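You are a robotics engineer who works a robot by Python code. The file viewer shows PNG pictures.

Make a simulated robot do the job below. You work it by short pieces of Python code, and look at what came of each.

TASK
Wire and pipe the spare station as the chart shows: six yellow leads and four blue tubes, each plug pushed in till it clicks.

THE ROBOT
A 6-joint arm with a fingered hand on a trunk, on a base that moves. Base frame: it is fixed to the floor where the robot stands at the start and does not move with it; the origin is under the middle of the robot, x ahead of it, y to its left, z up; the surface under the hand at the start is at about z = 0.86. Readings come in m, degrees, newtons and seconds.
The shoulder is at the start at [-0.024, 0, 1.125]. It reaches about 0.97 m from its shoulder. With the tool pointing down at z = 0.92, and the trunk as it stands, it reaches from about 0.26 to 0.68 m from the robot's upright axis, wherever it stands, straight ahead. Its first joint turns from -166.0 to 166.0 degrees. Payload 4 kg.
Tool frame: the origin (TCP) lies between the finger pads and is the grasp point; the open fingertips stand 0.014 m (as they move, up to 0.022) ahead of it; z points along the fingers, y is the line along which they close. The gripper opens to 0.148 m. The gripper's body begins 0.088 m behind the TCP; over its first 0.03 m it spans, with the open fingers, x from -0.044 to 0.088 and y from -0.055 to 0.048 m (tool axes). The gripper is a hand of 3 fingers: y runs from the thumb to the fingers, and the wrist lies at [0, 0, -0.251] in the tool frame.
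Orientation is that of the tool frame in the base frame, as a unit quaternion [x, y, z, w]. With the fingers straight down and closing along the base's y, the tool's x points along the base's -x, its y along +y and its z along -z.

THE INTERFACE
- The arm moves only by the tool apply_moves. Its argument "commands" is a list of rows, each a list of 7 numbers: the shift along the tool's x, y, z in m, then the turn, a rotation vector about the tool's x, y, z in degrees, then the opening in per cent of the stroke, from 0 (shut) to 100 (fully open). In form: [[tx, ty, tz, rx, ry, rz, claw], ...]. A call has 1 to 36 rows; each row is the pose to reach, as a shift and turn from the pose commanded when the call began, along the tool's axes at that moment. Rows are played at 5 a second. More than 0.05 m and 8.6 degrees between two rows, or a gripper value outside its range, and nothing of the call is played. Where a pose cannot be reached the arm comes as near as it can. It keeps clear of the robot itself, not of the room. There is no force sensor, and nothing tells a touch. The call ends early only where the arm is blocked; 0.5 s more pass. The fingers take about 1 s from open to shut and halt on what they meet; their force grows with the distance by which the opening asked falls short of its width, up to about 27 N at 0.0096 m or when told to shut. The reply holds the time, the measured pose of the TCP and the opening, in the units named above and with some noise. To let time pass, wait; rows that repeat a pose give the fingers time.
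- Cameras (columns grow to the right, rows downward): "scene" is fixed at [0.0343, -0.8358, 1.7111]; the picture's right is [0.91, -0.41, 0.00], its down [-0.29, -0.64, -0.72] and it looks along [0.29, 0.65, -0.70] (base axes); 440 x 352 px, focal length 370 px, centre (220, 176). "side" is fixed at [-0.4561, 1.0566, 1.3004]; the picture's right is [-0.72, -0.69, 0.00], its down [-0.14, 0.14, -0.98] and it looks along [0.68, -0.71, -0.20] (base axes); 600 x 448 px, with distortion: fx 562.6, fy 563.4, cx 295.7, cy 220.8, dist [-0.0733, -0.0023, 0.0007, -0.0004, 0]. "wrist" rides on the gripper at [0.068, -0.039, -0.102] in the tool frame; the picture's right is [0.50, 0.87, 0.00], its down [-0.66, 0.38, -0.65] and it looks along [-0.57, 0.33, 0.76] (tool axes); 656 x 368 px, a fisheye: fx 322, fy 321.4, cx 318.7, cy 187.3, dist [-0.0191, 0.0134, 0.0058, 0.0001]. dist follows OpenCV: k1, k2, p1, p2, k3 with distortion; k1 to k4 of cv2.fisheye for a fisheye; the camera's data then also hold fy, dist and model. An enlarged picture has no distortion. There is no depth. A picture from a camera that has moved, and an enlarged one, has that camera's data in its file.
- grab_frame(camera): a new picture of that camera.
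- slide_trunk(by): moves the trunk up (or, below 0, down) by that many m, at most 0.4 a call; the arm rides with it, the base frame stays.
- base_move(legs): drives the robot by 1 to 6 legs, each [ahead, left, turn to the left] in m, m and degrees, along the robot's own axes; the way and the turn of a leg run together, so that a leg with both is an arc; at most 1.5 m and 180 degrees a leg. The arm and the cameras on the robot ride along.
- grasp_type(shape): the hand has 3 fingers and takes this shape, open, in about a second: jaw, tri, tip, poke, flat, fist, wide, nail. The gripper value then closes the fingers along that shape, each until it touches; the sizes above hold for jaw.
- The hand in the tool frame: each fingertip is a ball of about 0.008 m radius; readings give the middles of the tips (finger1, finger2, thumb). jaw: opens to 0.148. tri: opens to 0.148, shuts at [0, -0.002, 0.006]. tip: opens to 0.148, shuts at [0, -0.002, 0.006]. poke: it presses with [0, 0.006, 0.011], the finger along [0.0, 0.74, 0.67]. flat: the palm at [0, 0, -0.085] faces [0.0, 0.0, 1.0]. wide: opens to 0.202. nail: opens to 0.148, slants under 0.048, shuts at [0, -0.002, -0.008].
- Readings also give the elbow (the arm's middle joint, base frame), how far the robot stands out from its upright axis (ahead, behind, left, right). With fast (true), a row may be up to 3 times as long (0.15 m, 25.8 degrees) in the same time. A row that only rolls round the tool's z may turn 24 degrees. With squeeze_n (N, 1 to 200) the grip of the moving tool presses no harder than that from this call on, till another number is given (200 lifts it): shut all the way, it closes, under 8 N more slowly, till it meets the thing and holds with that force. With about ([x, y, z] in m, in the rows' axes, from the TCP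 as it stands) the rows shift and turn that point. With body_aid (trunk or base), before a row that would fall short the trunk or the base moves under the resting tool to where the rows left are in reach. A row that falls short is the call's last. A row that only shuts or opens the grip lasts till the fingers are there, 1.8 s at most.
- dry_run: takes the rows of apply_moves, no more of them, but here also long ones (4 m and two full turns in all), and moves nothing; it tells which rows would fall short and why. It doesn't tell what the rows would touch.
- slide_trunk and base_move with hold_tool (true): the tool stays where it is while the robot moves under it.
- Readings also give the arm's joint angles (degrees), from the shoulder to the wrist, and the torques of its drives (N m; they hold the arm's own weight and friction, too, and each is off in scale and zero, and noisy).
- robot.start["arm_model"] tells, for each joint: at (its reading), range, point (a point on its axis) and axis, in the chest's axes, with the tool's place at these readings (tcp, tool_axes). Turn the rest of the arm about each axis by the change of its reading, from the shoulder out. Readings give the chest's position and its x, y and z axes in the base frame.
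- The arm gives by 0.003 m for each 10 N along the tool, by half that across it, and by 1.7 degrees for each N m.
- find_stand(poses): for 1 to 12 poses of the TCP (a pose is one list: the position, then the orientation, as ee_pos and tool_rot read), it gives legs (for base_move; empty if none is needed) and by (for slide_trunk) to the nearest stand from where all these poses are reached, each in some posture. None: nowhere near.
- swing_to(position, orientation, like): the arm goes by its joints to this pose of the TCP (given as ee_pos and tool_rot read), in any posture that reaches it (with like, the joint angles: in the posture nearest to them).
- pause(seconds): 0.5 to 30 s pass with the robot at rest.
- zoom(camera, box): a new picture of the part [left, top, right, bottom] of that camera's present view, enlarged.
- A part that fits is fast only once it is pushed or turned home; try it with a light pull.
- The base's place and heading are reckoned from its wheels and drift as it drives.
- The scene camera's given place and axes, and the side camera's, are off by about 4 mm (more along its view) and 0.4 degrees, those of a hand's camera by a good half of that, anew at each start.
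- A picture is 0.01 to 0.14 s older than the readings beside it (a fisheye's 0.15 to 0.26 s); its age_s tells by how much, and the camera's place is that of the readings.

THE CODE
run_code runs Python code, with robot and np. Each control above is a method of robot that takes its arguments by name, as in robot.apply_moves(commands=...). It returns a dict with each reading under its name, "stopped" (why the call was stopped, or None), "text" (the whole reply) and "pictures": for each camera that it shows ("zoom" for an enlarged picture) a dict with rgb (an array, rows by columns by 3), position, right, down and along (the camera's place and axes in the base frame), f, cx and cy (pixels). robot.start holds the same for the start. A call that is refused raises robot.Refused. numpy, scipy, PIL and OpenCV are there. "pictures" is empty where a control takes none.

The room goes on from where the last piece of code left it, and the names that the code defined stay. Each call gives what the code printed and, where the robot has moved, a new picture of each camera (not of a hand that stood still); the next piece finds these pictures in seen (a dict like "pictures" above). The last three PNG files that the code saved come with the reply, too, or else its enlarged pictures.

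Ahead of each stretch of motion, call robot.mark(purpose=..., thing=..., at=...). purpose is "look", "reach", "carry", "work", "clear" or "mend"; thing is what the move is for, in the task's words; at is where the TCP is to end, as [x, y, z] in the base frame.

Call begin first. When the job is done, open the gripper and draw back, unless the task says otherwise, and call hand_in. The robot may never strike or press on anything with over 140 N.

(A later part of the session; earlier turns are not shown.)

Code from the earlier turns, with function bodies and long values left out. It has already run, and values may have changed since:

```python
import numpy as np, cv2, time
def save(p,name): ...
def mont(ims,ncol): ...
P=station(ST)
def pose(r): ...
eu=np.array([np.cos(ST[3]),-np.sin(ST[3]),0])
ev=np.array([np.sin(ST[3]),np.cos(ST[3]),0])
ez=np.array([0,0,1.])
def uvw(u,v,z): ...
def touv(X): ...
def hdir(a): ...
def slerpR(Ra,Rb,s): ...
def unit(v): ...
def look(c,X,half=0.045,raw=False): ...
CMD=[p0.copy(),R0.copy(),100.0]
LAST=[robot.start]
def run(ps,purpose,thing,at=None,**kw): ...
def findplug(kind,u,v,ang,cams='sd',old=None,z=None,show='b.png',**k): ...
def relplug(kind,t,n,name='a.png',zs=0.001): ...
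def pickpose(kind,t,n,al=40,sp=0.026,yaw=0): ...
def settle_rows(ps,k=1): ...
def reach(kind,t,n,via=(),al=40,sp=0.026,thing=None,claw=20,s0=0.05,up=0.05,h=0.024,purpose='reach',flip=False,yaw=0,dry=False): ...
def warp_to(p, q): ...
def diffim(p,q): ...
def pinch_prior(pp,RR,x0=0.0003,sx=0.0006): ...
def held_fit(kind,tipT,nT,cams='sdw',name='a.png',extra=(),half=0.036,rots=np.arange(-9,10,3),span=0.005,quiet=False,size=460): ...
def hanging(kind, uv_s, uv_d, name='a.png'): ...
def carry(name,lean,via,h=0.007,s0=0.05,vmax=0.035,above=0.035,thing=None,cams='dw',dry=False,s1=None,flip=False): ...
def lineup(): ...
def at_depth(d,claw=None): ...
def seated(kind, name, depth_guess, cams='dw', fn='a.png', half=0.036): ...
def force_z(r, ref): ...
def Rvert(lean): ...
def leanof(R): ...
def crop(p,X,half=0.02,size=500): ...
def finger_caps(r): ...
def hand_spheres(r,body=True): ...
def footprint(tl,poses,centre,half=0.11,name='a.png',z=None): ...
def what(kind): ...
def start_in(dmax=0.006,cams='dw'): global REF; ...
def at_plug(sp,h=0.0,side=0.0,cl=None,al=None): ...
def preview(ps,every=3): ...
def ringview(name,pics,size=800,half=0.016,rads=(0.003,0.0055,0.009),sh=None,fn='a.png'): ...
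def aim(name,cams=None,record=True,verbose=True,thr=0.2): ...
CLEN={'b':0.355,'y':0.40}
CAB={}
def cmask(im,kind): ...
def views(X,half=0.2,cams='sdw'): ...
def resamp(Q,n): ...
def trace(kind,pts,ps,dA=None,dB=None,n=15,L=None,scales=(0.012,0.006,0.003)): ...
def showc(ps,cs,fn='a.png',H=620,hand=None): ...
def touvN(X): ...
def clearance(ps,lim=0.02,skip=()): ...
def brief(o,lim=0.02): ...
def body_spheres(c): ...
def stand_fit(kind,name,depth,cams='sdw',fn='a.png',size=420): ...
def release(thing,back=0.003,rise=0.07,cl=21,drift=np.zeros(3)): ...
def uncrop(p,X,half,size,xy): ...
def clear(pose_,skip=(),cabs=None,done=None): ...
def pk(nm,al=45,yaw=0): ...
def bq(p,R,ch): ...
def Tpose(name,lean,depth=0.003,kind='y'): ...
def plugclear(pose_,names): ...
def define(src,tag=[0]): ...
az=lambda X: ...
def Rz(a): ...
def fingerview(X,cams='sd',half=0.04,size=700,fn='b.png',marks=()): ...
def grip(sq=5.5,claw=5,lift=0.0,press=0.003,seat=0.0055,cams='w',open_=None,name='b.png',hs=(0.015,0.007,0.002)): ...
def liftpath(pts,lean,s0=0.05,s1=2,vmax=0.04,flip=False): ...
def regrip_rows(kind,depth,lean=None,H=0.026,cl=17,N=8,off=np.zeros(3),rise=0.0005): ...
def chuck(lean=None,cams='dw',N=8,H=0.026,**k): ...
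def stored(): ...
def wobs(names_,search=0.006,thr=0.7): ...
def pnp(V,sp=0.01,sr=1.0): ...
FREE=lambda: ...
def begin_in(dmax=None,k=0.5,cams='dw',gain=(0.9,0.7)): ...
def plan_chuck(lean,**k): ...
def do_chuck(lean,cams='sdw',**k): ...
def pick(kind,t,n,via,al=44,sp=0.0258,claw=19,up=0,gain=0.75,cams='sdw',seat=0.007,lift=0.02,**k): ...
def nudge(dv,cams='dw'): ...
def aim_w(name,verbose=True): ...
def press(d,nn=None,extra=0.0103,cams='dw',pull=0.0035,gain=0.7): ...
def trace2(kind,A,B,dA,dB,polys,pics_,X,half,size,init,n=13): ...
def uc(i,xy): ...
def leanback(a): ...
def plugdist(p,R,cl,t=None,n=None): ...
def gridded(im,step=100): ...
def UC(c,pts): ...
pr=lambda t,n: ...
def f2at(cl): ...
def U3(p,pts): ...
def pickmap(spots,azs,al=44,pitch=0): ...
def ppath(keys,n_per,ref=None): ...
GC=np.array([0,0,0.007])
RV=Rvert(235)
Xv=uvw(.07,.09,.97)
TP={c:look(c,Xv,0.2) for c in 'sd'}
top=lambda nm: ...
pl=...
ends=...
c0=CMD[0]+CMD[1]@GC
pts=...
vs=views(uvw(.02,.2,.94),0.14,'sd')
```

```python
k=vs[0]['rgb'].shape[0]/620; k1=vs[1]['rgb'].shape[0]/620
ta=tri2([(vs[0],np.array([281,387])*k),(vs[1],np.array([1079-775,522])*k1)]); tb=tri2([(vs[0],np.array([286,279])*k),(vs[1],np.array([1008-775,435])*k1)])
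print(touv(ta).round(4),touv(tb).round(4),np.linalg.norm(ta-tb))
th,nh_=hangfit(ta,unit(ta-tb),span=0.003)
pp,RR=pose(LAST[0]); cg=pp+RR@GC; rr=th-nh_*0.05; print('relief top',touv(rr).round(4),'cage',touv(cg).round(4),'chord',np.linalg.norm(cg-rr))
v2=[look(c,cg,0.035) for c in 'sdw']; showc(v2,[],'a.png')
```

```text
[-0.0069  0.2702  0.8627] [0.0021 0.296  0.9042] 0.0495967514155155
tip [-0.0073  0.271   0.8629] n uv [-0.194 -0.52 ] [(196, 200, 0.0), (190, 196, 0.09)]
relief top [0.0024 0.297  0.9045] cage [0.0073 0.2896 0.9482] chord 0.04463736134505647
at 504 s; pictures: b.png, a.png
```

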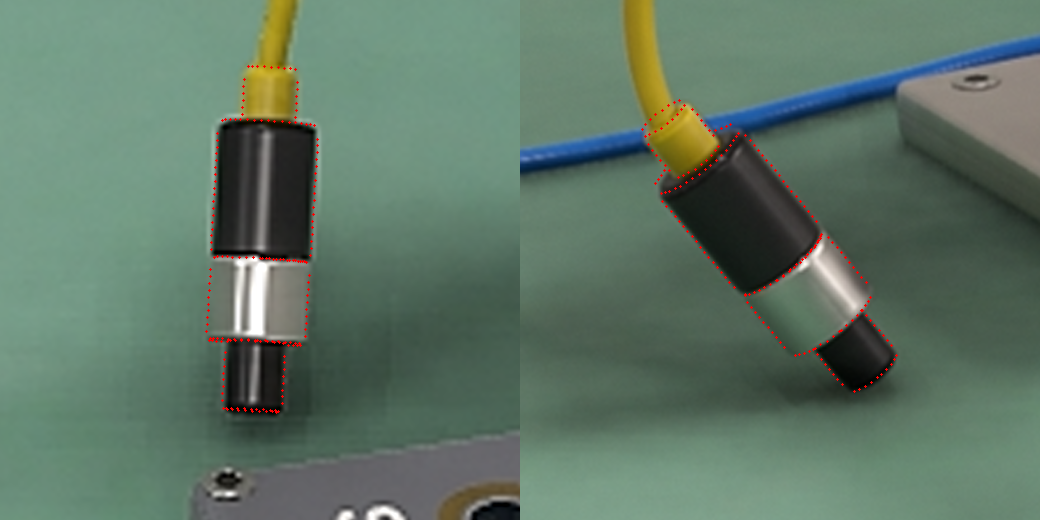

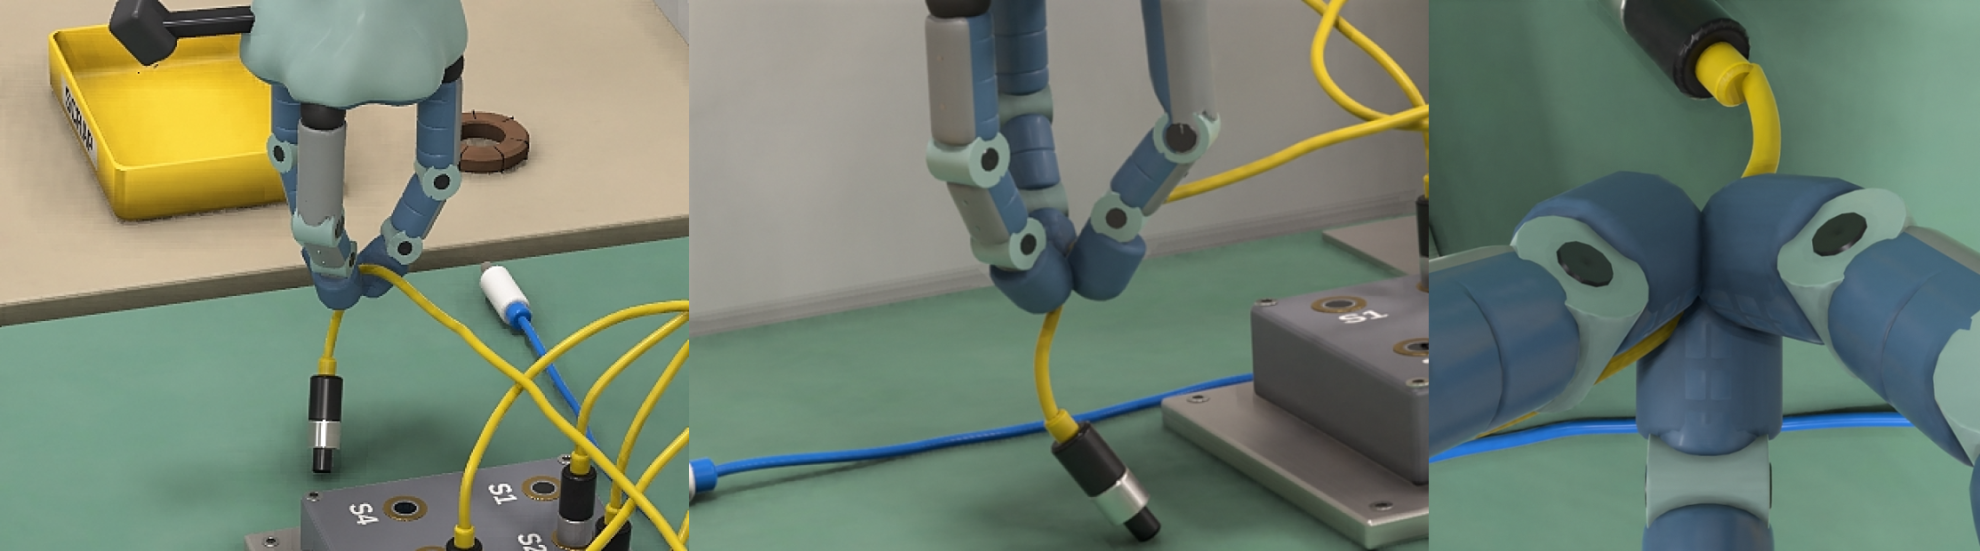

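```python
c0=CMD[0]+CMD[1]@GC; RL=Rhand(235,12,260); c1=uvw(.007,.289,.961); ps=[]
for k_ in (0.25,0.65,0.92,1.0):
    R=slerpR(RV,RL,k_); ps.append((c0+(c1-c0)*k_-R@GC,R,0))
r=run(ps,'mend','yellow lead plug of S5')
vs=[look(c,uvw(.003,.305,.9),0.06) for c in 'sd']; showc(vs,[],'a.png')
th,nh_=hangfit(uvw(.001,.308,.868),-ez,span=0.008)
```

```text
rows 4 margin 53 maxstep 6 err 0.0000 q end [-27.  40.  74.   6.  51. -23.] min|q6| 51
t 505.2 stop None uvz [0.0065 0.2875 0.9686] err(world mm) [-0.2 -0.   0.8] rot [ 0.17 -0.08 -0.26] gap 0.0
  tips [[6.3, 3.9, 6.9], [-7.2, 4.5, 7.1], [0.1, -7.1, 7.1]] q [-26.8, 39.6, 0.0, 74.3, 6.5, 50.8, -22.9] tq [-1.85, -23.02, 0.06, -6.43, 0.43, -0.25, 0.04]
tip [-0.0015  0.3172  0.8699] n uv [-0.117  0.199] [(188, 190, 0.01), (196, 196, 0.07)]
at 505 s; pictures: scene, wrist, side, a.png, b.png
```

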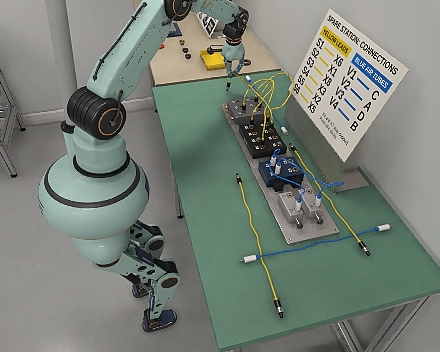

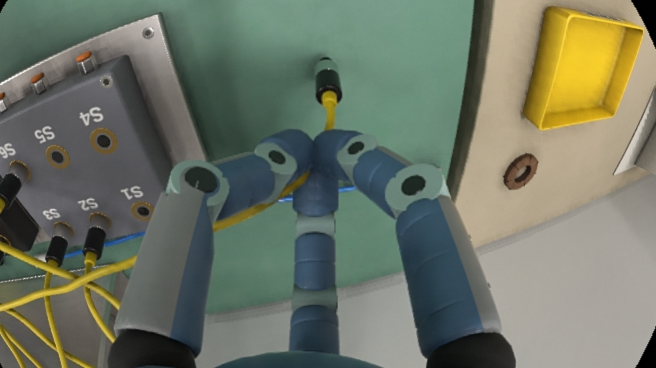

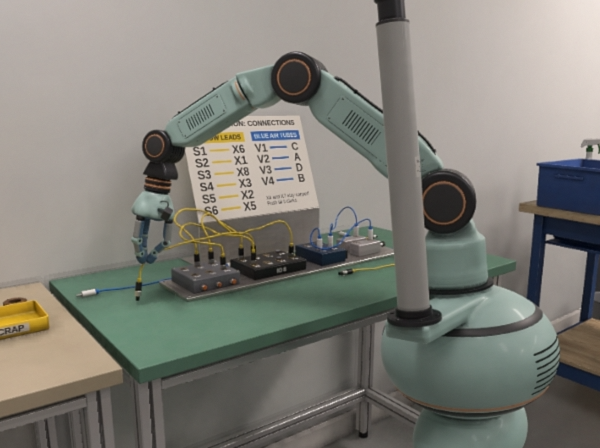

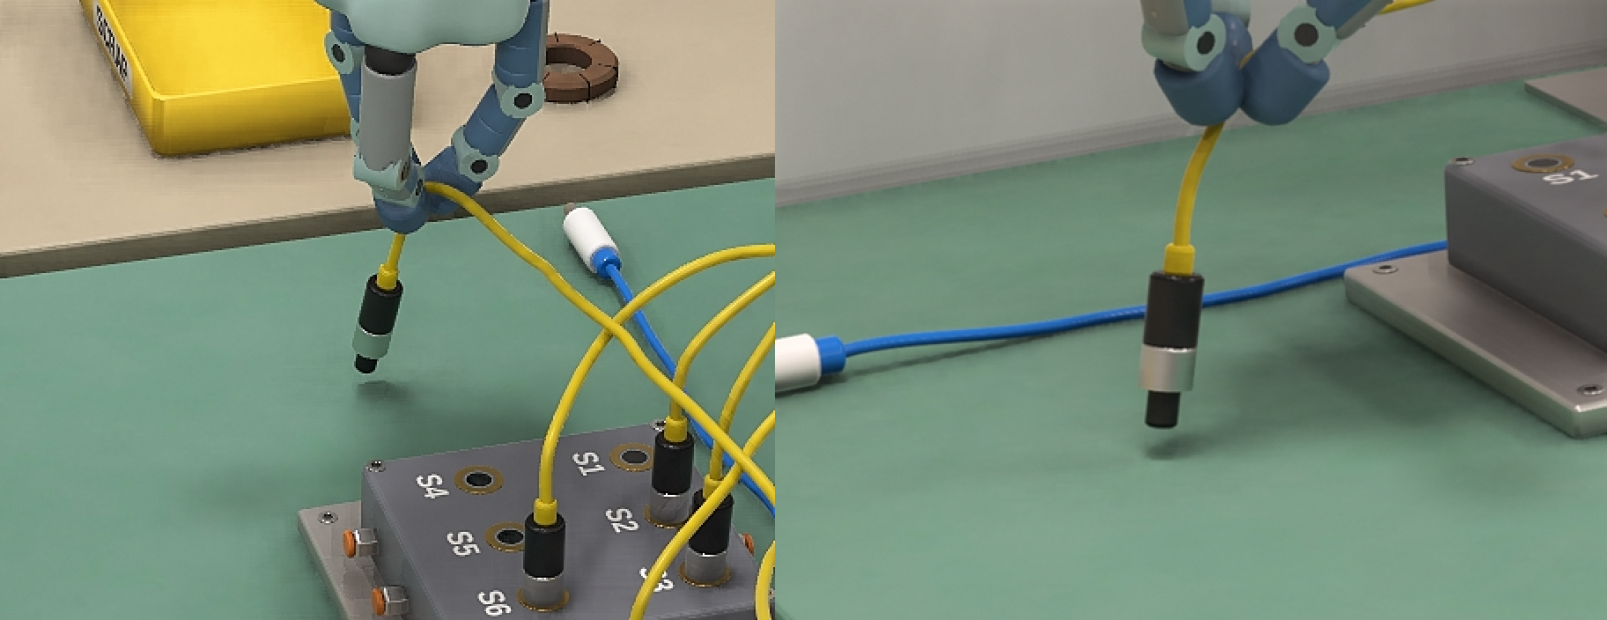

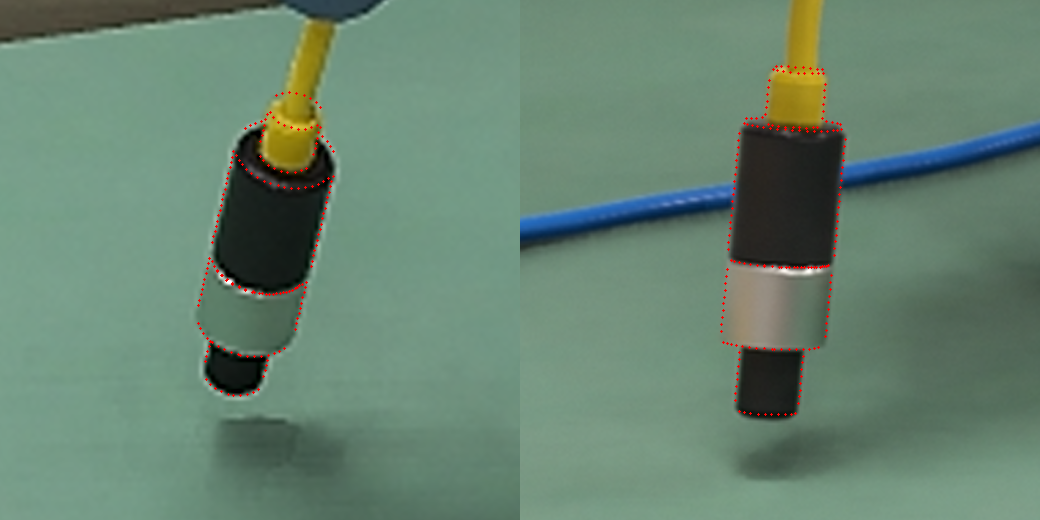

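```python
RL2=Rvert(207)
ps=ppath([(uvw(.005,.286,.951),Rhand(232,11,260)),(uvw(-.001,.260,.935),Rhand(222,7,260)),(uvw(-.004,.239,.914),Rhand(213,3,260)),(uvw(-.005,.229,.893),RL2)],[2,2,2,3],ref=GC)
clearance(ps,skip=('cS5',)); r=run(ps,'mend','yellow lead plug of S5')
vs=[look(c,uvw(.0,.26,.89),0.07) for c in 'sdw']; showc(vs,[],'a.png')
```

```text
clear mm(row): S 14(8) plate 17(8)
rows 9 margin 63 maxstep 6 err 0.0000 q end [-26.  43.  78.  -4.  52.  11.] min|q6| 51
t 507.6 stop None uvz [-0.0054  0.2311  0.8994] err(world mm) [-0.1  2.1 -0.6] rot [ 0.13  0.19 -0.08] gap 0.0
  tips [[6.3, 3.9, 6.9], [-5.9, 5.0, 7.5], [0.1, -7.1, 7.1]] q [-26.1, 43.9, 0.0, 77.1, -4.1, 52.3, 10.5] tq [-1.32, -22.8, -0.12, -6.05, 0.04, 0.08, 0.05]
at 508 s; pictures: scene, wrist, side, a.png
```

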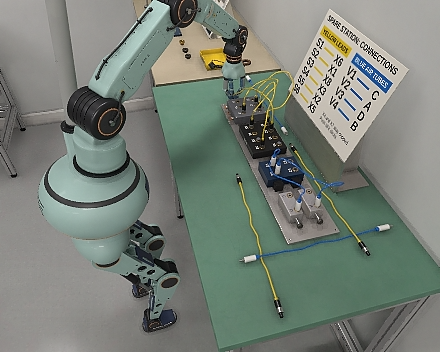

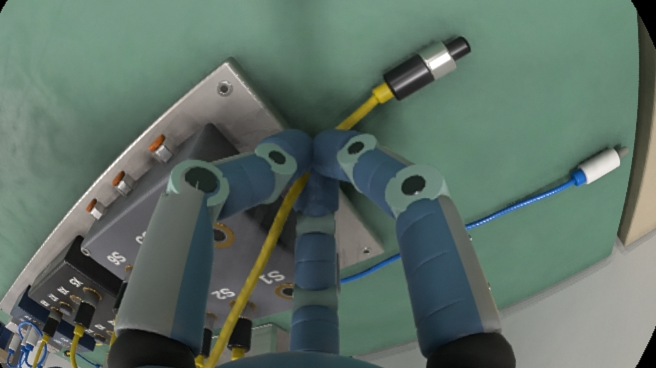

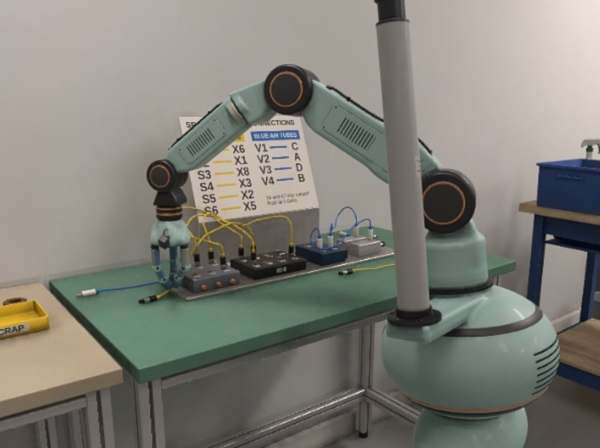

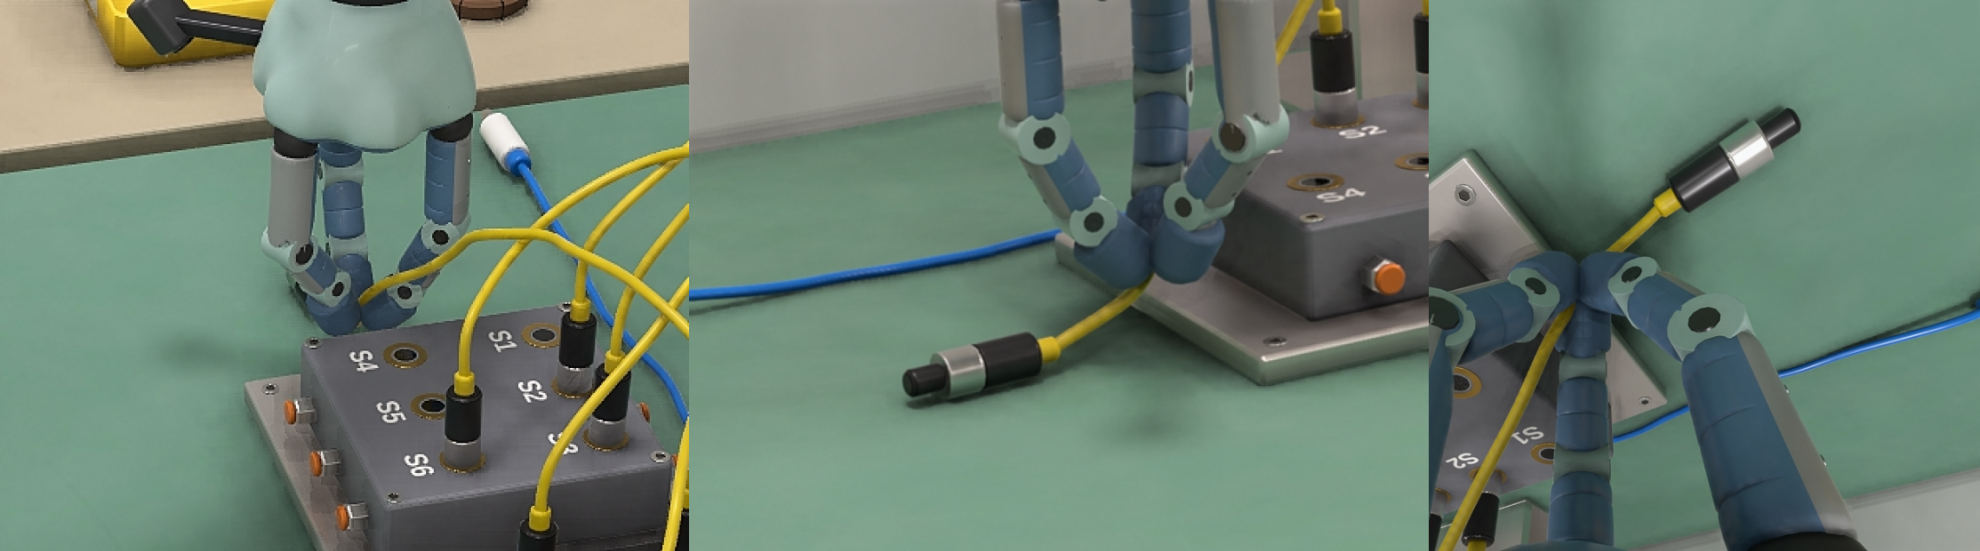

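```python
p,R=CMD[0].copy(),CMD[1].copy()
ps=[(p,R,19),(p+ez*0.004+ev*0.002,R,19),(p+ez*0.018+ev*0.008,R,19),(p+ez*0.038+ev*0.02,Rvert(200),19),(p+ez*0.055+ev*0.033,Rvert(190),19)]
r=run(ps,'mend','yellow lead plug of S5')
vs=views(uvw(.0,.24,.92),0.1); showc(vs,[],'a.png')
t,n,_=findplug('y',-.002,.318,88,cams='sd')
```

```text
rows 5 margin 54 maxstep 11 err 0.0000 q end [-29.  42.  70.  -4.  61.  30.] min|q6| 52
Traceback (most recent call last):
  File "code290", line 3, in <module>
    r=run(ps,'mend','yellow lead plug of S5')
  File "code36", line 26, in run
    mark(purpose,thing,ps[-1][0] if at is None else at); return go(ps,**kw)
                                                                ~~^^^^^^^^^
  File "code14", line 39, in go
    ch=poses[i:i+k]; r=robot.apply_moves(commands=torows(ch),**kw); CMD[:]=[ch[-1][0].copy(),ch[-1][1].copy(),float(ch[-1][2])]; took(r)
                       ~~~~~~~~~~~~~~~~~^^^^^^^^^^^^^^^^^^^^^^^^^^
Refused: row 5 steps farther than a row can; nothing moved
at 508 s; pictures: scene, wrist, side
```

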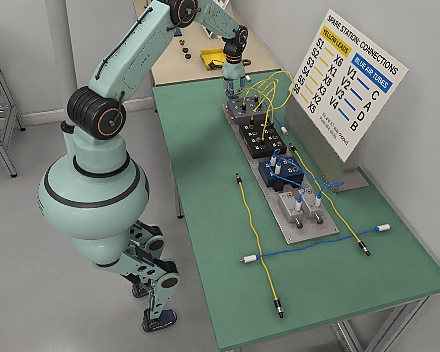

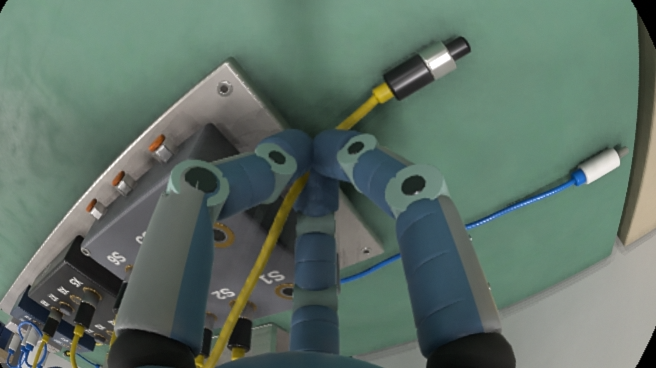

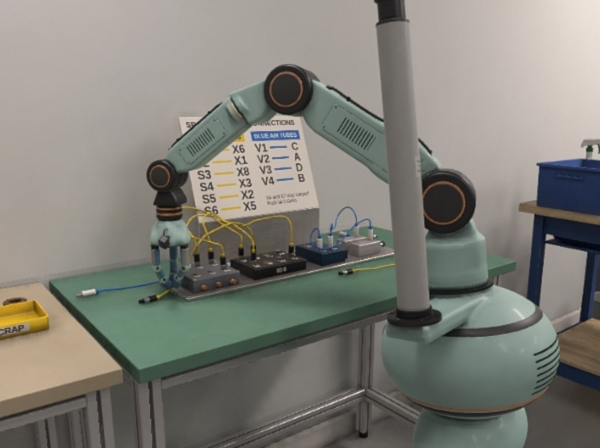

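```python
ps=[(p,R,19),(p+ez*0.004+ev*0.002,R,19),(p+ez*0.018+ev*0.010,R,19),(p+ez*0.036+ev*0.026,R,19),(p+ez*0.048+ev*0.042,Rvert(201),19)]
r=run(ps,'mend','yellow lead plug of S5')
vs=views(uvw(.0,.24,.92),0.1); showc(vs,[],'a.png')
t,n,_=findplug('y',-.002,.318,88,cams='d')
```

```text
rows 5 margin 54 maxstep 7 err 0.0000 q end [-29.  44.  69.  -4.  61.  20.] min|q6| 52
t 509.9 stop None uvz [-0.0058  0.2728  0.9487] err(world mm) [-0.5  1.9  0.7] rot [0.07 0.09 0.13] gap 0.0292
  tips [[18.9, 11.5, 5.7], [-18.8, 10.9, 5.3], [0.3, -21.7, 6.4]] q [-29.6, 43.9, 0.0, 68.5, -4.2, 61.0, 19.5] tq [-1.99, -23.04, -0.3, -6.21, 0.19, -0.03, -0.02]
tip uv [-0.0208  0.3262  0.867 ] ang 105.5 pitch -0.1 [(80, 193, 0.1)] score 1.3
at 510 s; pictures: scene, wrist, side, a.png, b.png
```

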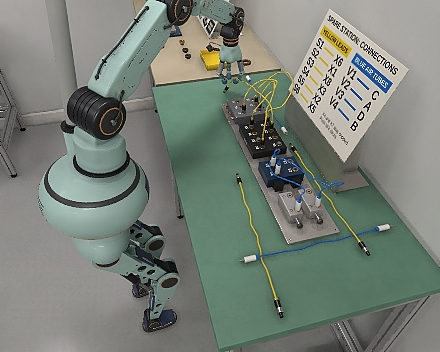

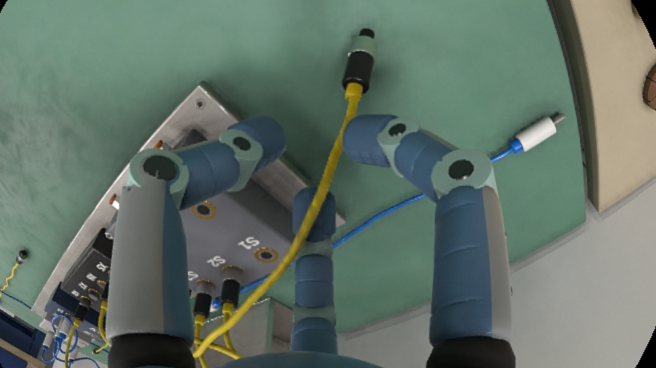

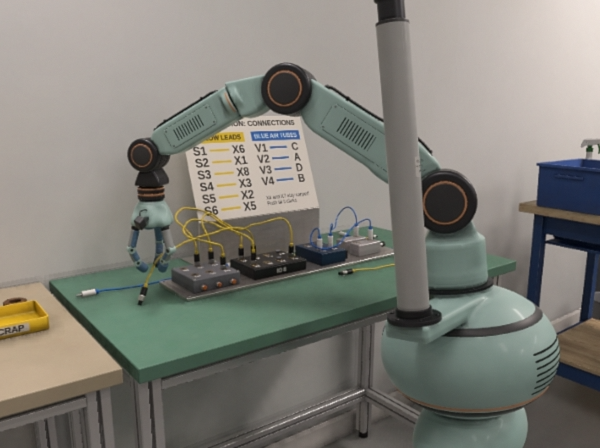

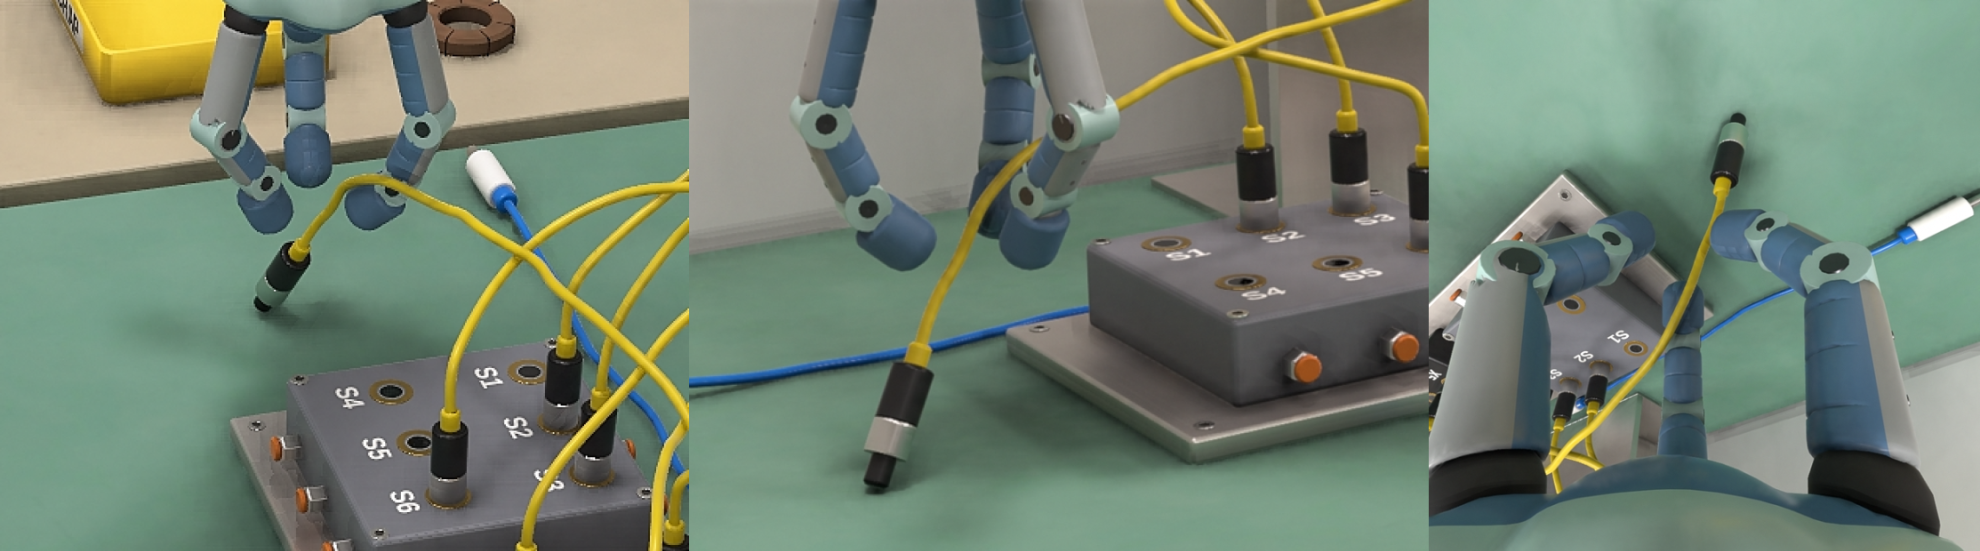

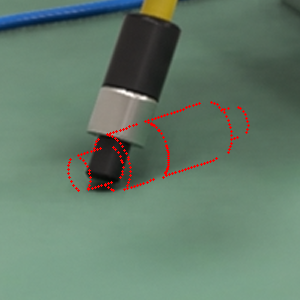

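```python
p,R=CMD[0].copy(),CMD[1].copy()
ps=[(p-ez*0.008-ev*0.004,R,19),(p-ez*0.018-ev*0.008+eu*0.002,R,42),(p-ez*0.022-ev*0.008+eu*0.006,R,42)]
clearance(ps,skip=('cS5',)); r=run(ps,'mend','yellow lead plug of S5')
vs=views(uvw(.0,.25,.92),0.1); showc(vs,[],'a.png')
```

```text
clear mm(row): 
rows 3 margin 55 maxstep 1 err 0.0000 q end [-28.  45.  69.  -4.  59.  19.] min|q6| 59
t 511.0 stop None uvz [5.000e-04 2.649e-01 9.268e-01] err(world mm) [-0.2  2.   0.8] rot [-0.02  0.16  0.13] gap 0.0617
  tips [[33.0, 20.0, 6.7], [-34.8, 20.4, 5.4], [0.1, -39.2, 6.0]] q [-28.5, 45.4, 0.0, 69.3, -4.1, 58.7, 18.4] tq [-2.15, -23.31, 0.26, -6.4, -0.03, -0.03, 0.1]
at 511 s; pictures: scene, wrist, side, a.png
```

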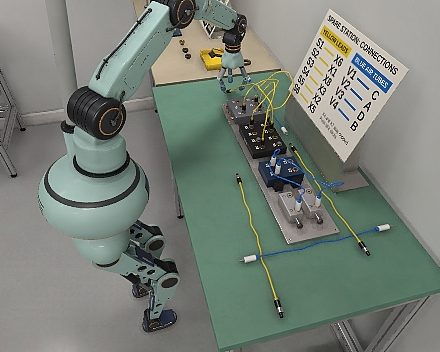

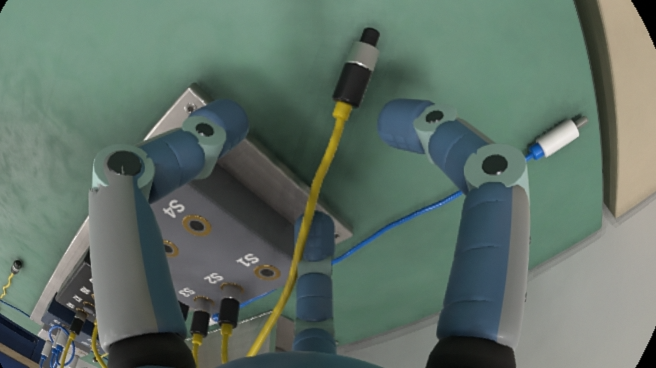

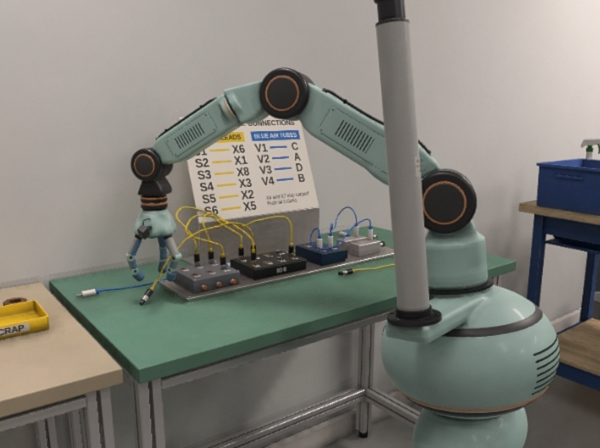

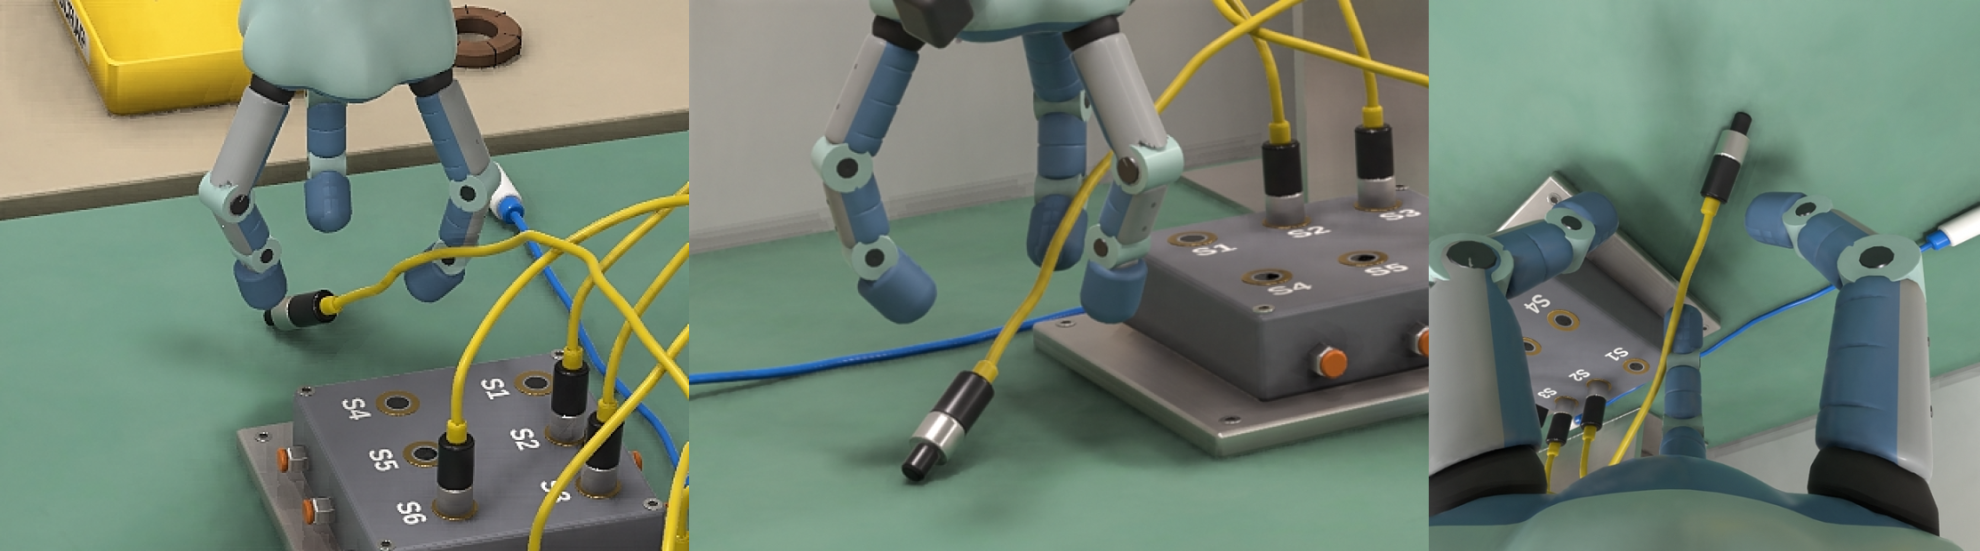

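```python
p,R=CMD[0].copy(),CMD[1].copy()
ps=[(p+hdir(35)*0.006,R,70),(p+hdir(35)*0.016,R,70),(p+hdir(35)*0.022+ez*0.002,R,70)]
clearance(ps,skip=('cS5',)); r=run(ps,'mend','yellow lead plug of S5')
vs=views(uvw(.0,.25,.92),0.1); showc(vs,[],'a.png')
```

```text
clear mm(row): 
rows 3 margin 52 maxstep 4 err 0.0000 q end [-28.  49.  62.  -4.  63.  18.] min|q6| 60
t 511.9 stop None uvz [0.0181 0.2758 0.9289] err(world mm) [-0.9  0.3  0.9] rot [-0.02  0.16  0.13] gap 0.1002
  tips [[51.6, 29.5, 6.1], [-52.1, 30.0, 5.9], [0.4, -59.6, 5.9]] q [-28.4, 48.9, 0.0, 62.0, -3.9, 62.5, 18.0] tq [-2.2, -23.64, 0.12, -6.91, 0.07, 0.02, 0.07]
at 512 s; pictures: scene, wrist, side, a.png
```

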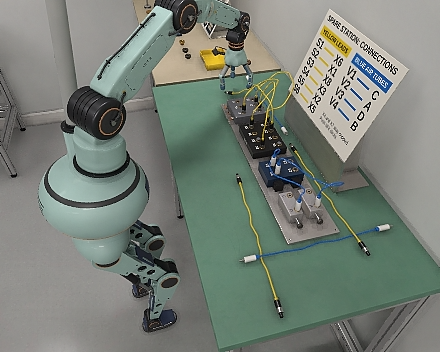

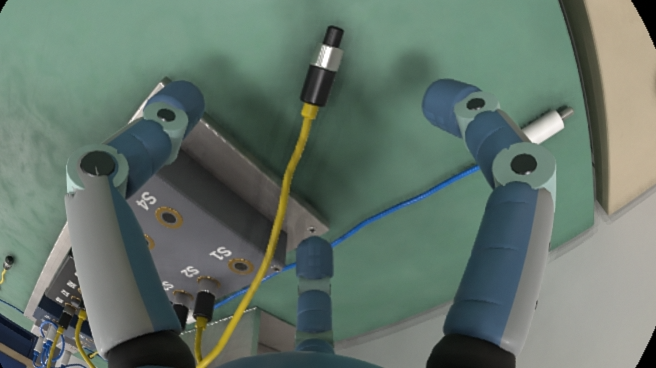

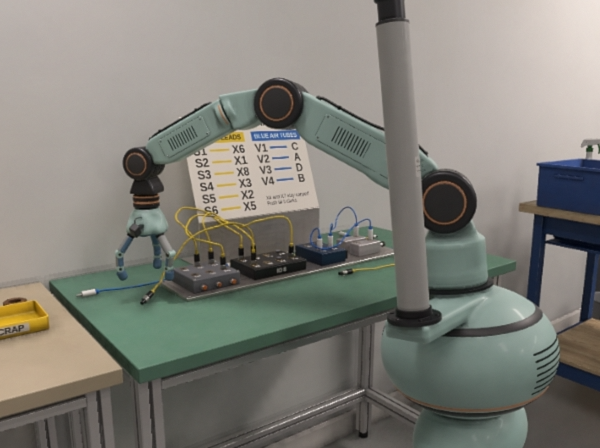

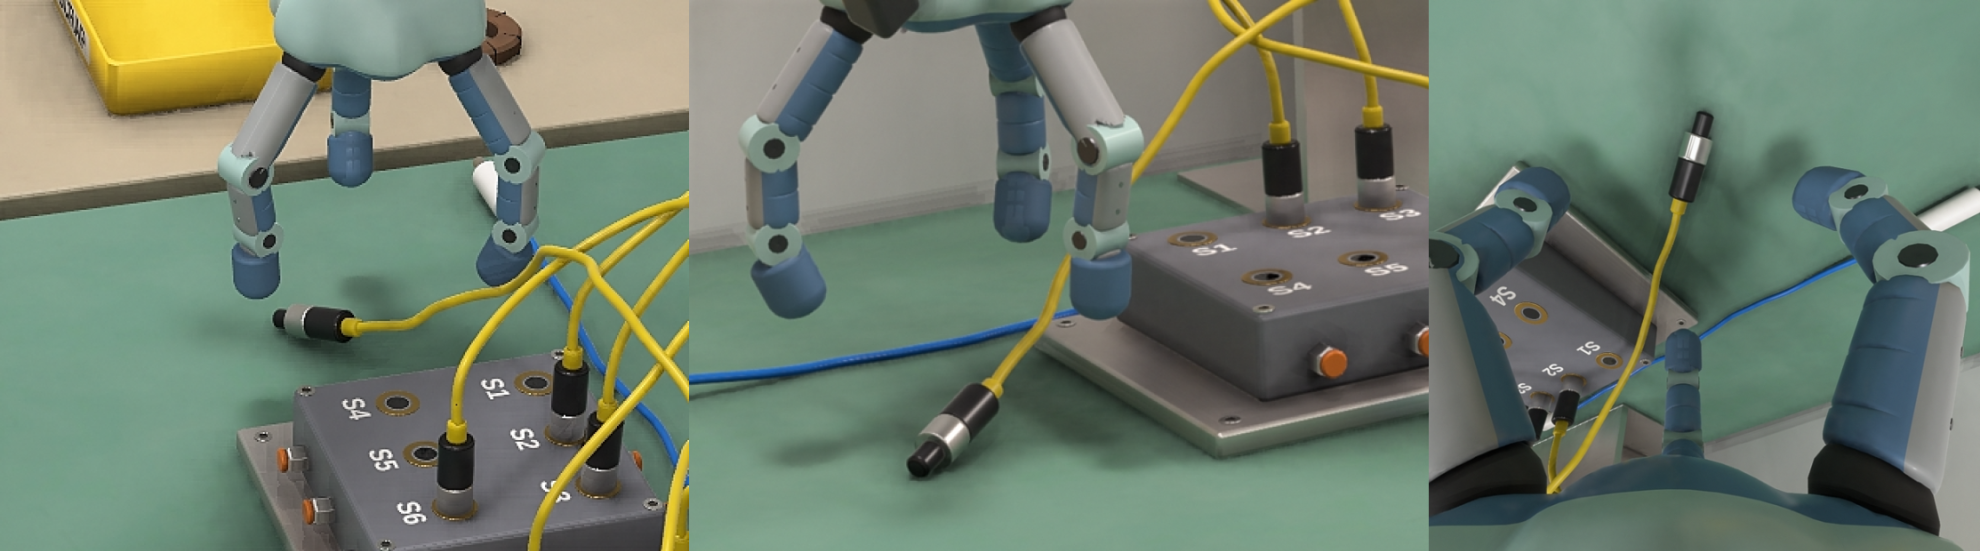

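```python
k=vs[0]['rgb'].shape[0]/551; k1=vs[1]['rgb'].shape[0]/551
ta=tri2([(vs[0],np.array([276,319])*k),(vs[1],np.array([917-689,467])*k1)]); tb=tri2([(vs[0],np.array([356,327])*k),(vs[1],np.array([996-689,381])*k1)])
print(touv(ta).round(4),touv(tb).round(4),np.linalg.norm(ta-tb))
t,n=hangfit(ta,unit(ta-tb),span=0.002); print('az %.1f pitch %.1f'%(np.degrees(np.arctan2(n@ev,n@eu)),np.degrees(np.arcsin(n[2]))))
Xv=uvw(.05,.13,.95); TP={c:look(c,Xv,0.22) for c in 'sd'}
save(mont([gridded(crop(TP[c],Xv,0.22,950)) for c in 'sd'],2),'a.png')
```

```text
[-0.0134  0.3117  0.8644] [0.0126 0.271  0.8803] 0.05089006061597547
tip [-0.0126  0.3118  0.8643] n uv [-0.543  0.791] [(186, 188, 0.01), (187, 189, 0.09)]
az 124.5 pitch -16.4
at 512 s; pictures: b.png, a.png
```

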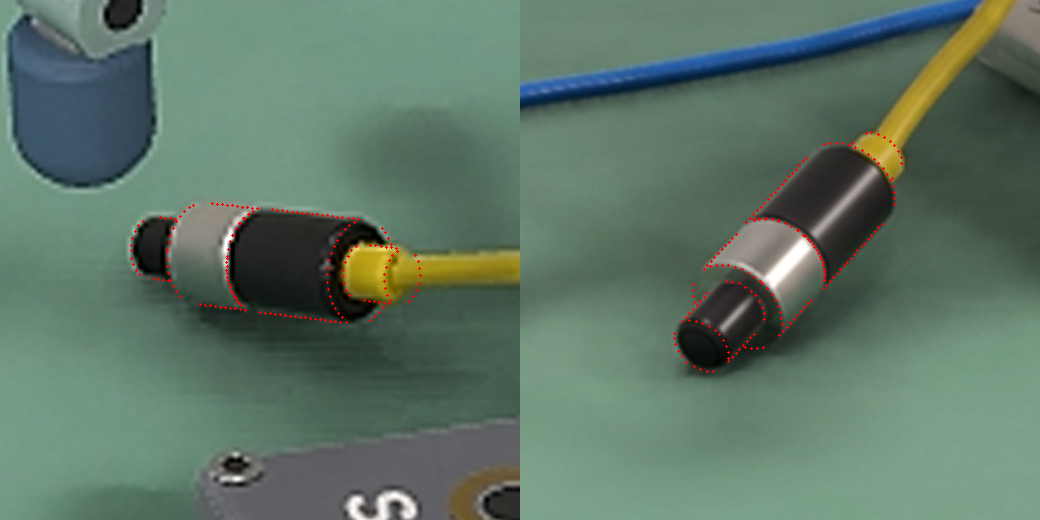

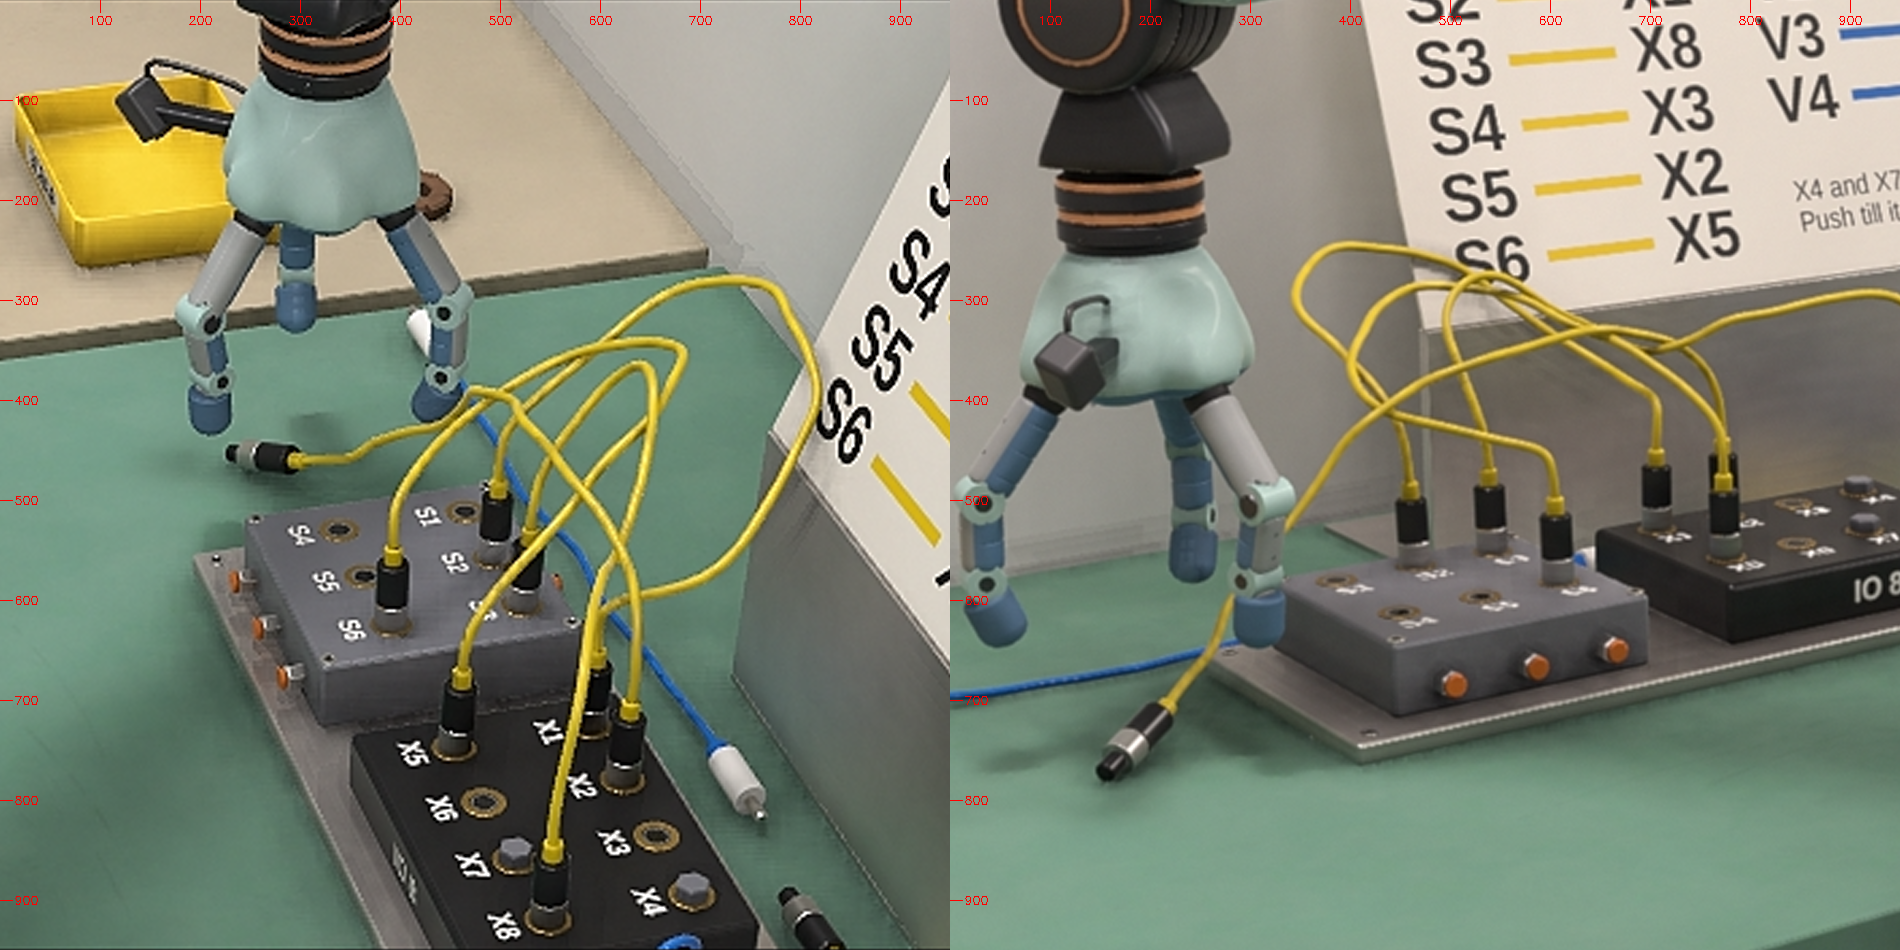

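```python
sp_=[(310,461),(350,455),(380,436),(430,425),(455,412),(473,391),(505,395),(540,428),(575,470),(605,515),(625,560),(636,620),(634,680)]
dp_=[(240,680),(263,648),(275,605),(340,520),(365,487),(395,440),(440,400),(500,372),(580,348),(650,331),(710,335),(750,360),(770,395)]
C=trace2('y',t-n*0.05,top('X2'),-n,ez,dict(s=[sp_],d=[dp_]),TP,Xv,0.22,950,[uvw(.04,.23,.91),uvw(.055,.16,.97),uvw(.06,.06,1.0),uvw(.062,-.02,.99)],n=15); CAB['S5']=C
print(np.linalg.norm(np.diff(C,axis=0),axis=1).sum(),touvN(C[::8]).round(3).tolist()); showc([TP['s'],TP['d']],[C],'a.png',H=600)
CAB['X1']=trace2('y',top('S2'),top('X1'),ez,ez,dict(s=[[(503,445),(530,405),(570,365),(620,320),(670,290),(730,281),(775,295),(805,345),(817,390),(800,450),(765,520),(720,572),(670,590),(615,605),(600,630)]],d=[[(455,440),(435,395),(400,360),(365,328),(345,295),(355,260),(390,245),(440,250),(500,268),(580,310),(650,362),(695,390),(706,420)]]),TP,Xv,0.22,950,ends['X1'][2],n=15)
al5=43+16.4
ps=reach('y',t,n,via=[uvw(.012,.284,.945)],al=al5,sp=0.0262,claw=19,up=0,dry=True,pre=ez*0.028,purpose='mend'); clearance(ps)
pg,R,pin,nh=pickpose('y',t,n,al5,0.0262); print(brief(clear((pg-ez*0.0045,R,19))))
```

```text
0.40005355830106654 [[0.015, 0.272, 0.878], [0.029, 0.244, 0.897], [0.046, 0.224, 0.921], [0.055, 0.194, 0.939], [0.057, 0.17, 0.965], [0.059, 0.141, 0.985], [0.063, 0.107, 0.993], [0.062, 0.071, 0.999], [0.061, 0.035, 1.003], [0.063, 0.0, 0.998], [0.063, -0.029, 0.978], [0.062, -0.04, 0.945]]
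q [-18.  52.  63.  31.  65.  67.]
rows 14 margin 45 maxstep 5 err 0.0000 q end [-18.  52.  63.  31.  65.  67.] min|q6| 64
clear mm(row): cS5 18(0)
table 2 cS5 8
at 512 s; pictures: a.png
```

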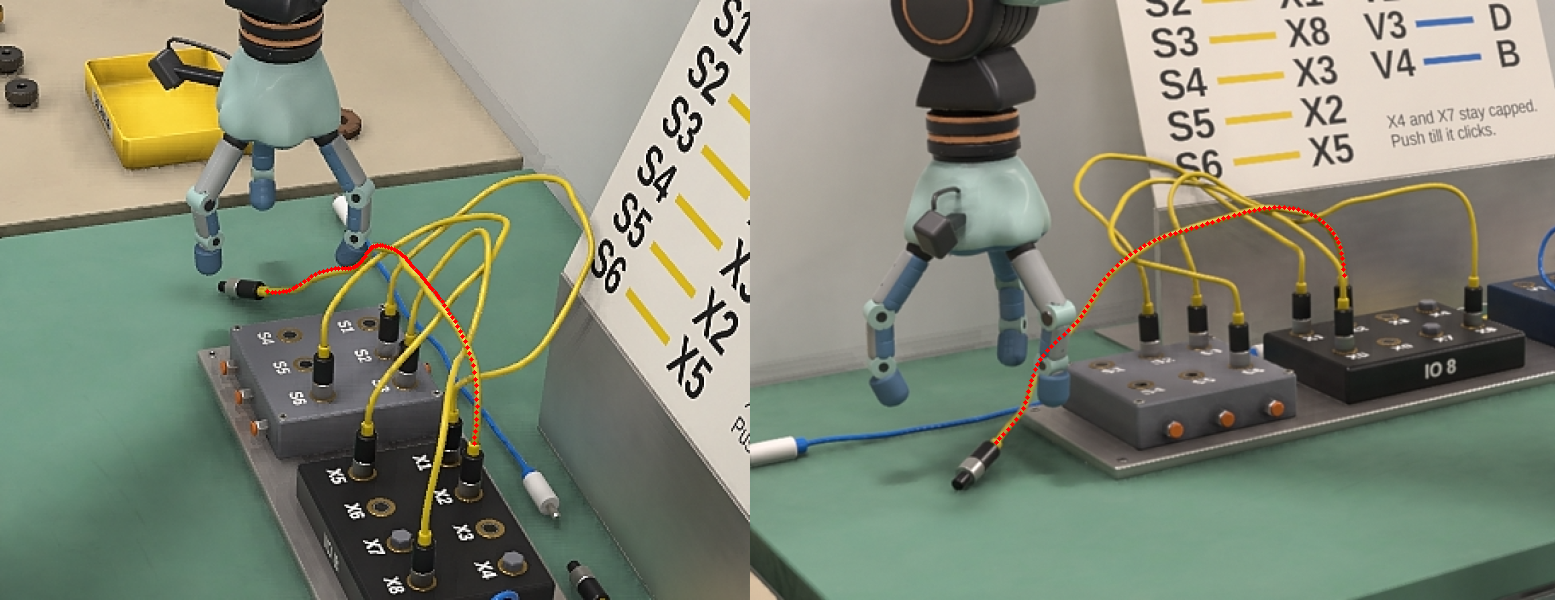

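```python
r=reach('y',t,n,via=[uvw(.012,.284,.945)],al=al5,sp=0.0262,claw=19,up=0,pre=ez*0.028,purpose='mend',thing='yellow lead plug of S5')
tb_,nb_=hangfit(t,n,cams='d',span=0.002); print((touv(tb_)-touv(t))*1000)
```

```text
q [-18.  52.  63.  31.  65.  67.]
rows 14 margin 45 maxstep 5 err 0.0000 q end [-18.  52.  63.  31.  65.  67.] min|q6| 64
t 515.0 stop None uvz [0.0057 0.2842 0.9109] err(world mm) [-1.2  1.5  0.1] rot [-0.05  0.02  0.03] gap 0.0284
  tips [[19.0, 10.4, 5.5], [-19.4, 11.1, 5.7], [-0.2, -22.5, 5.7]] q [-18.0, 52.7, 0.0, 62.7, 31.1, 65.3, 67.5] tq [-1.04, -25.01, -0.17, -6.34, 0.42, 0.21, 0.04]
hand camera: shift uvz [-1.2 -1.  -0.1] ang 122.9 [(141, 145, 0.05)] score 4.5
tip [0.0175 0.3001 0.8533] n uv [-0.526  0.8  ] [(188, 189, 0.09)]
[ 30.15832226 -11.67756061 -11.00873169]
at 516 s; pictures: scene, wrist, side, a.png, b.png
```

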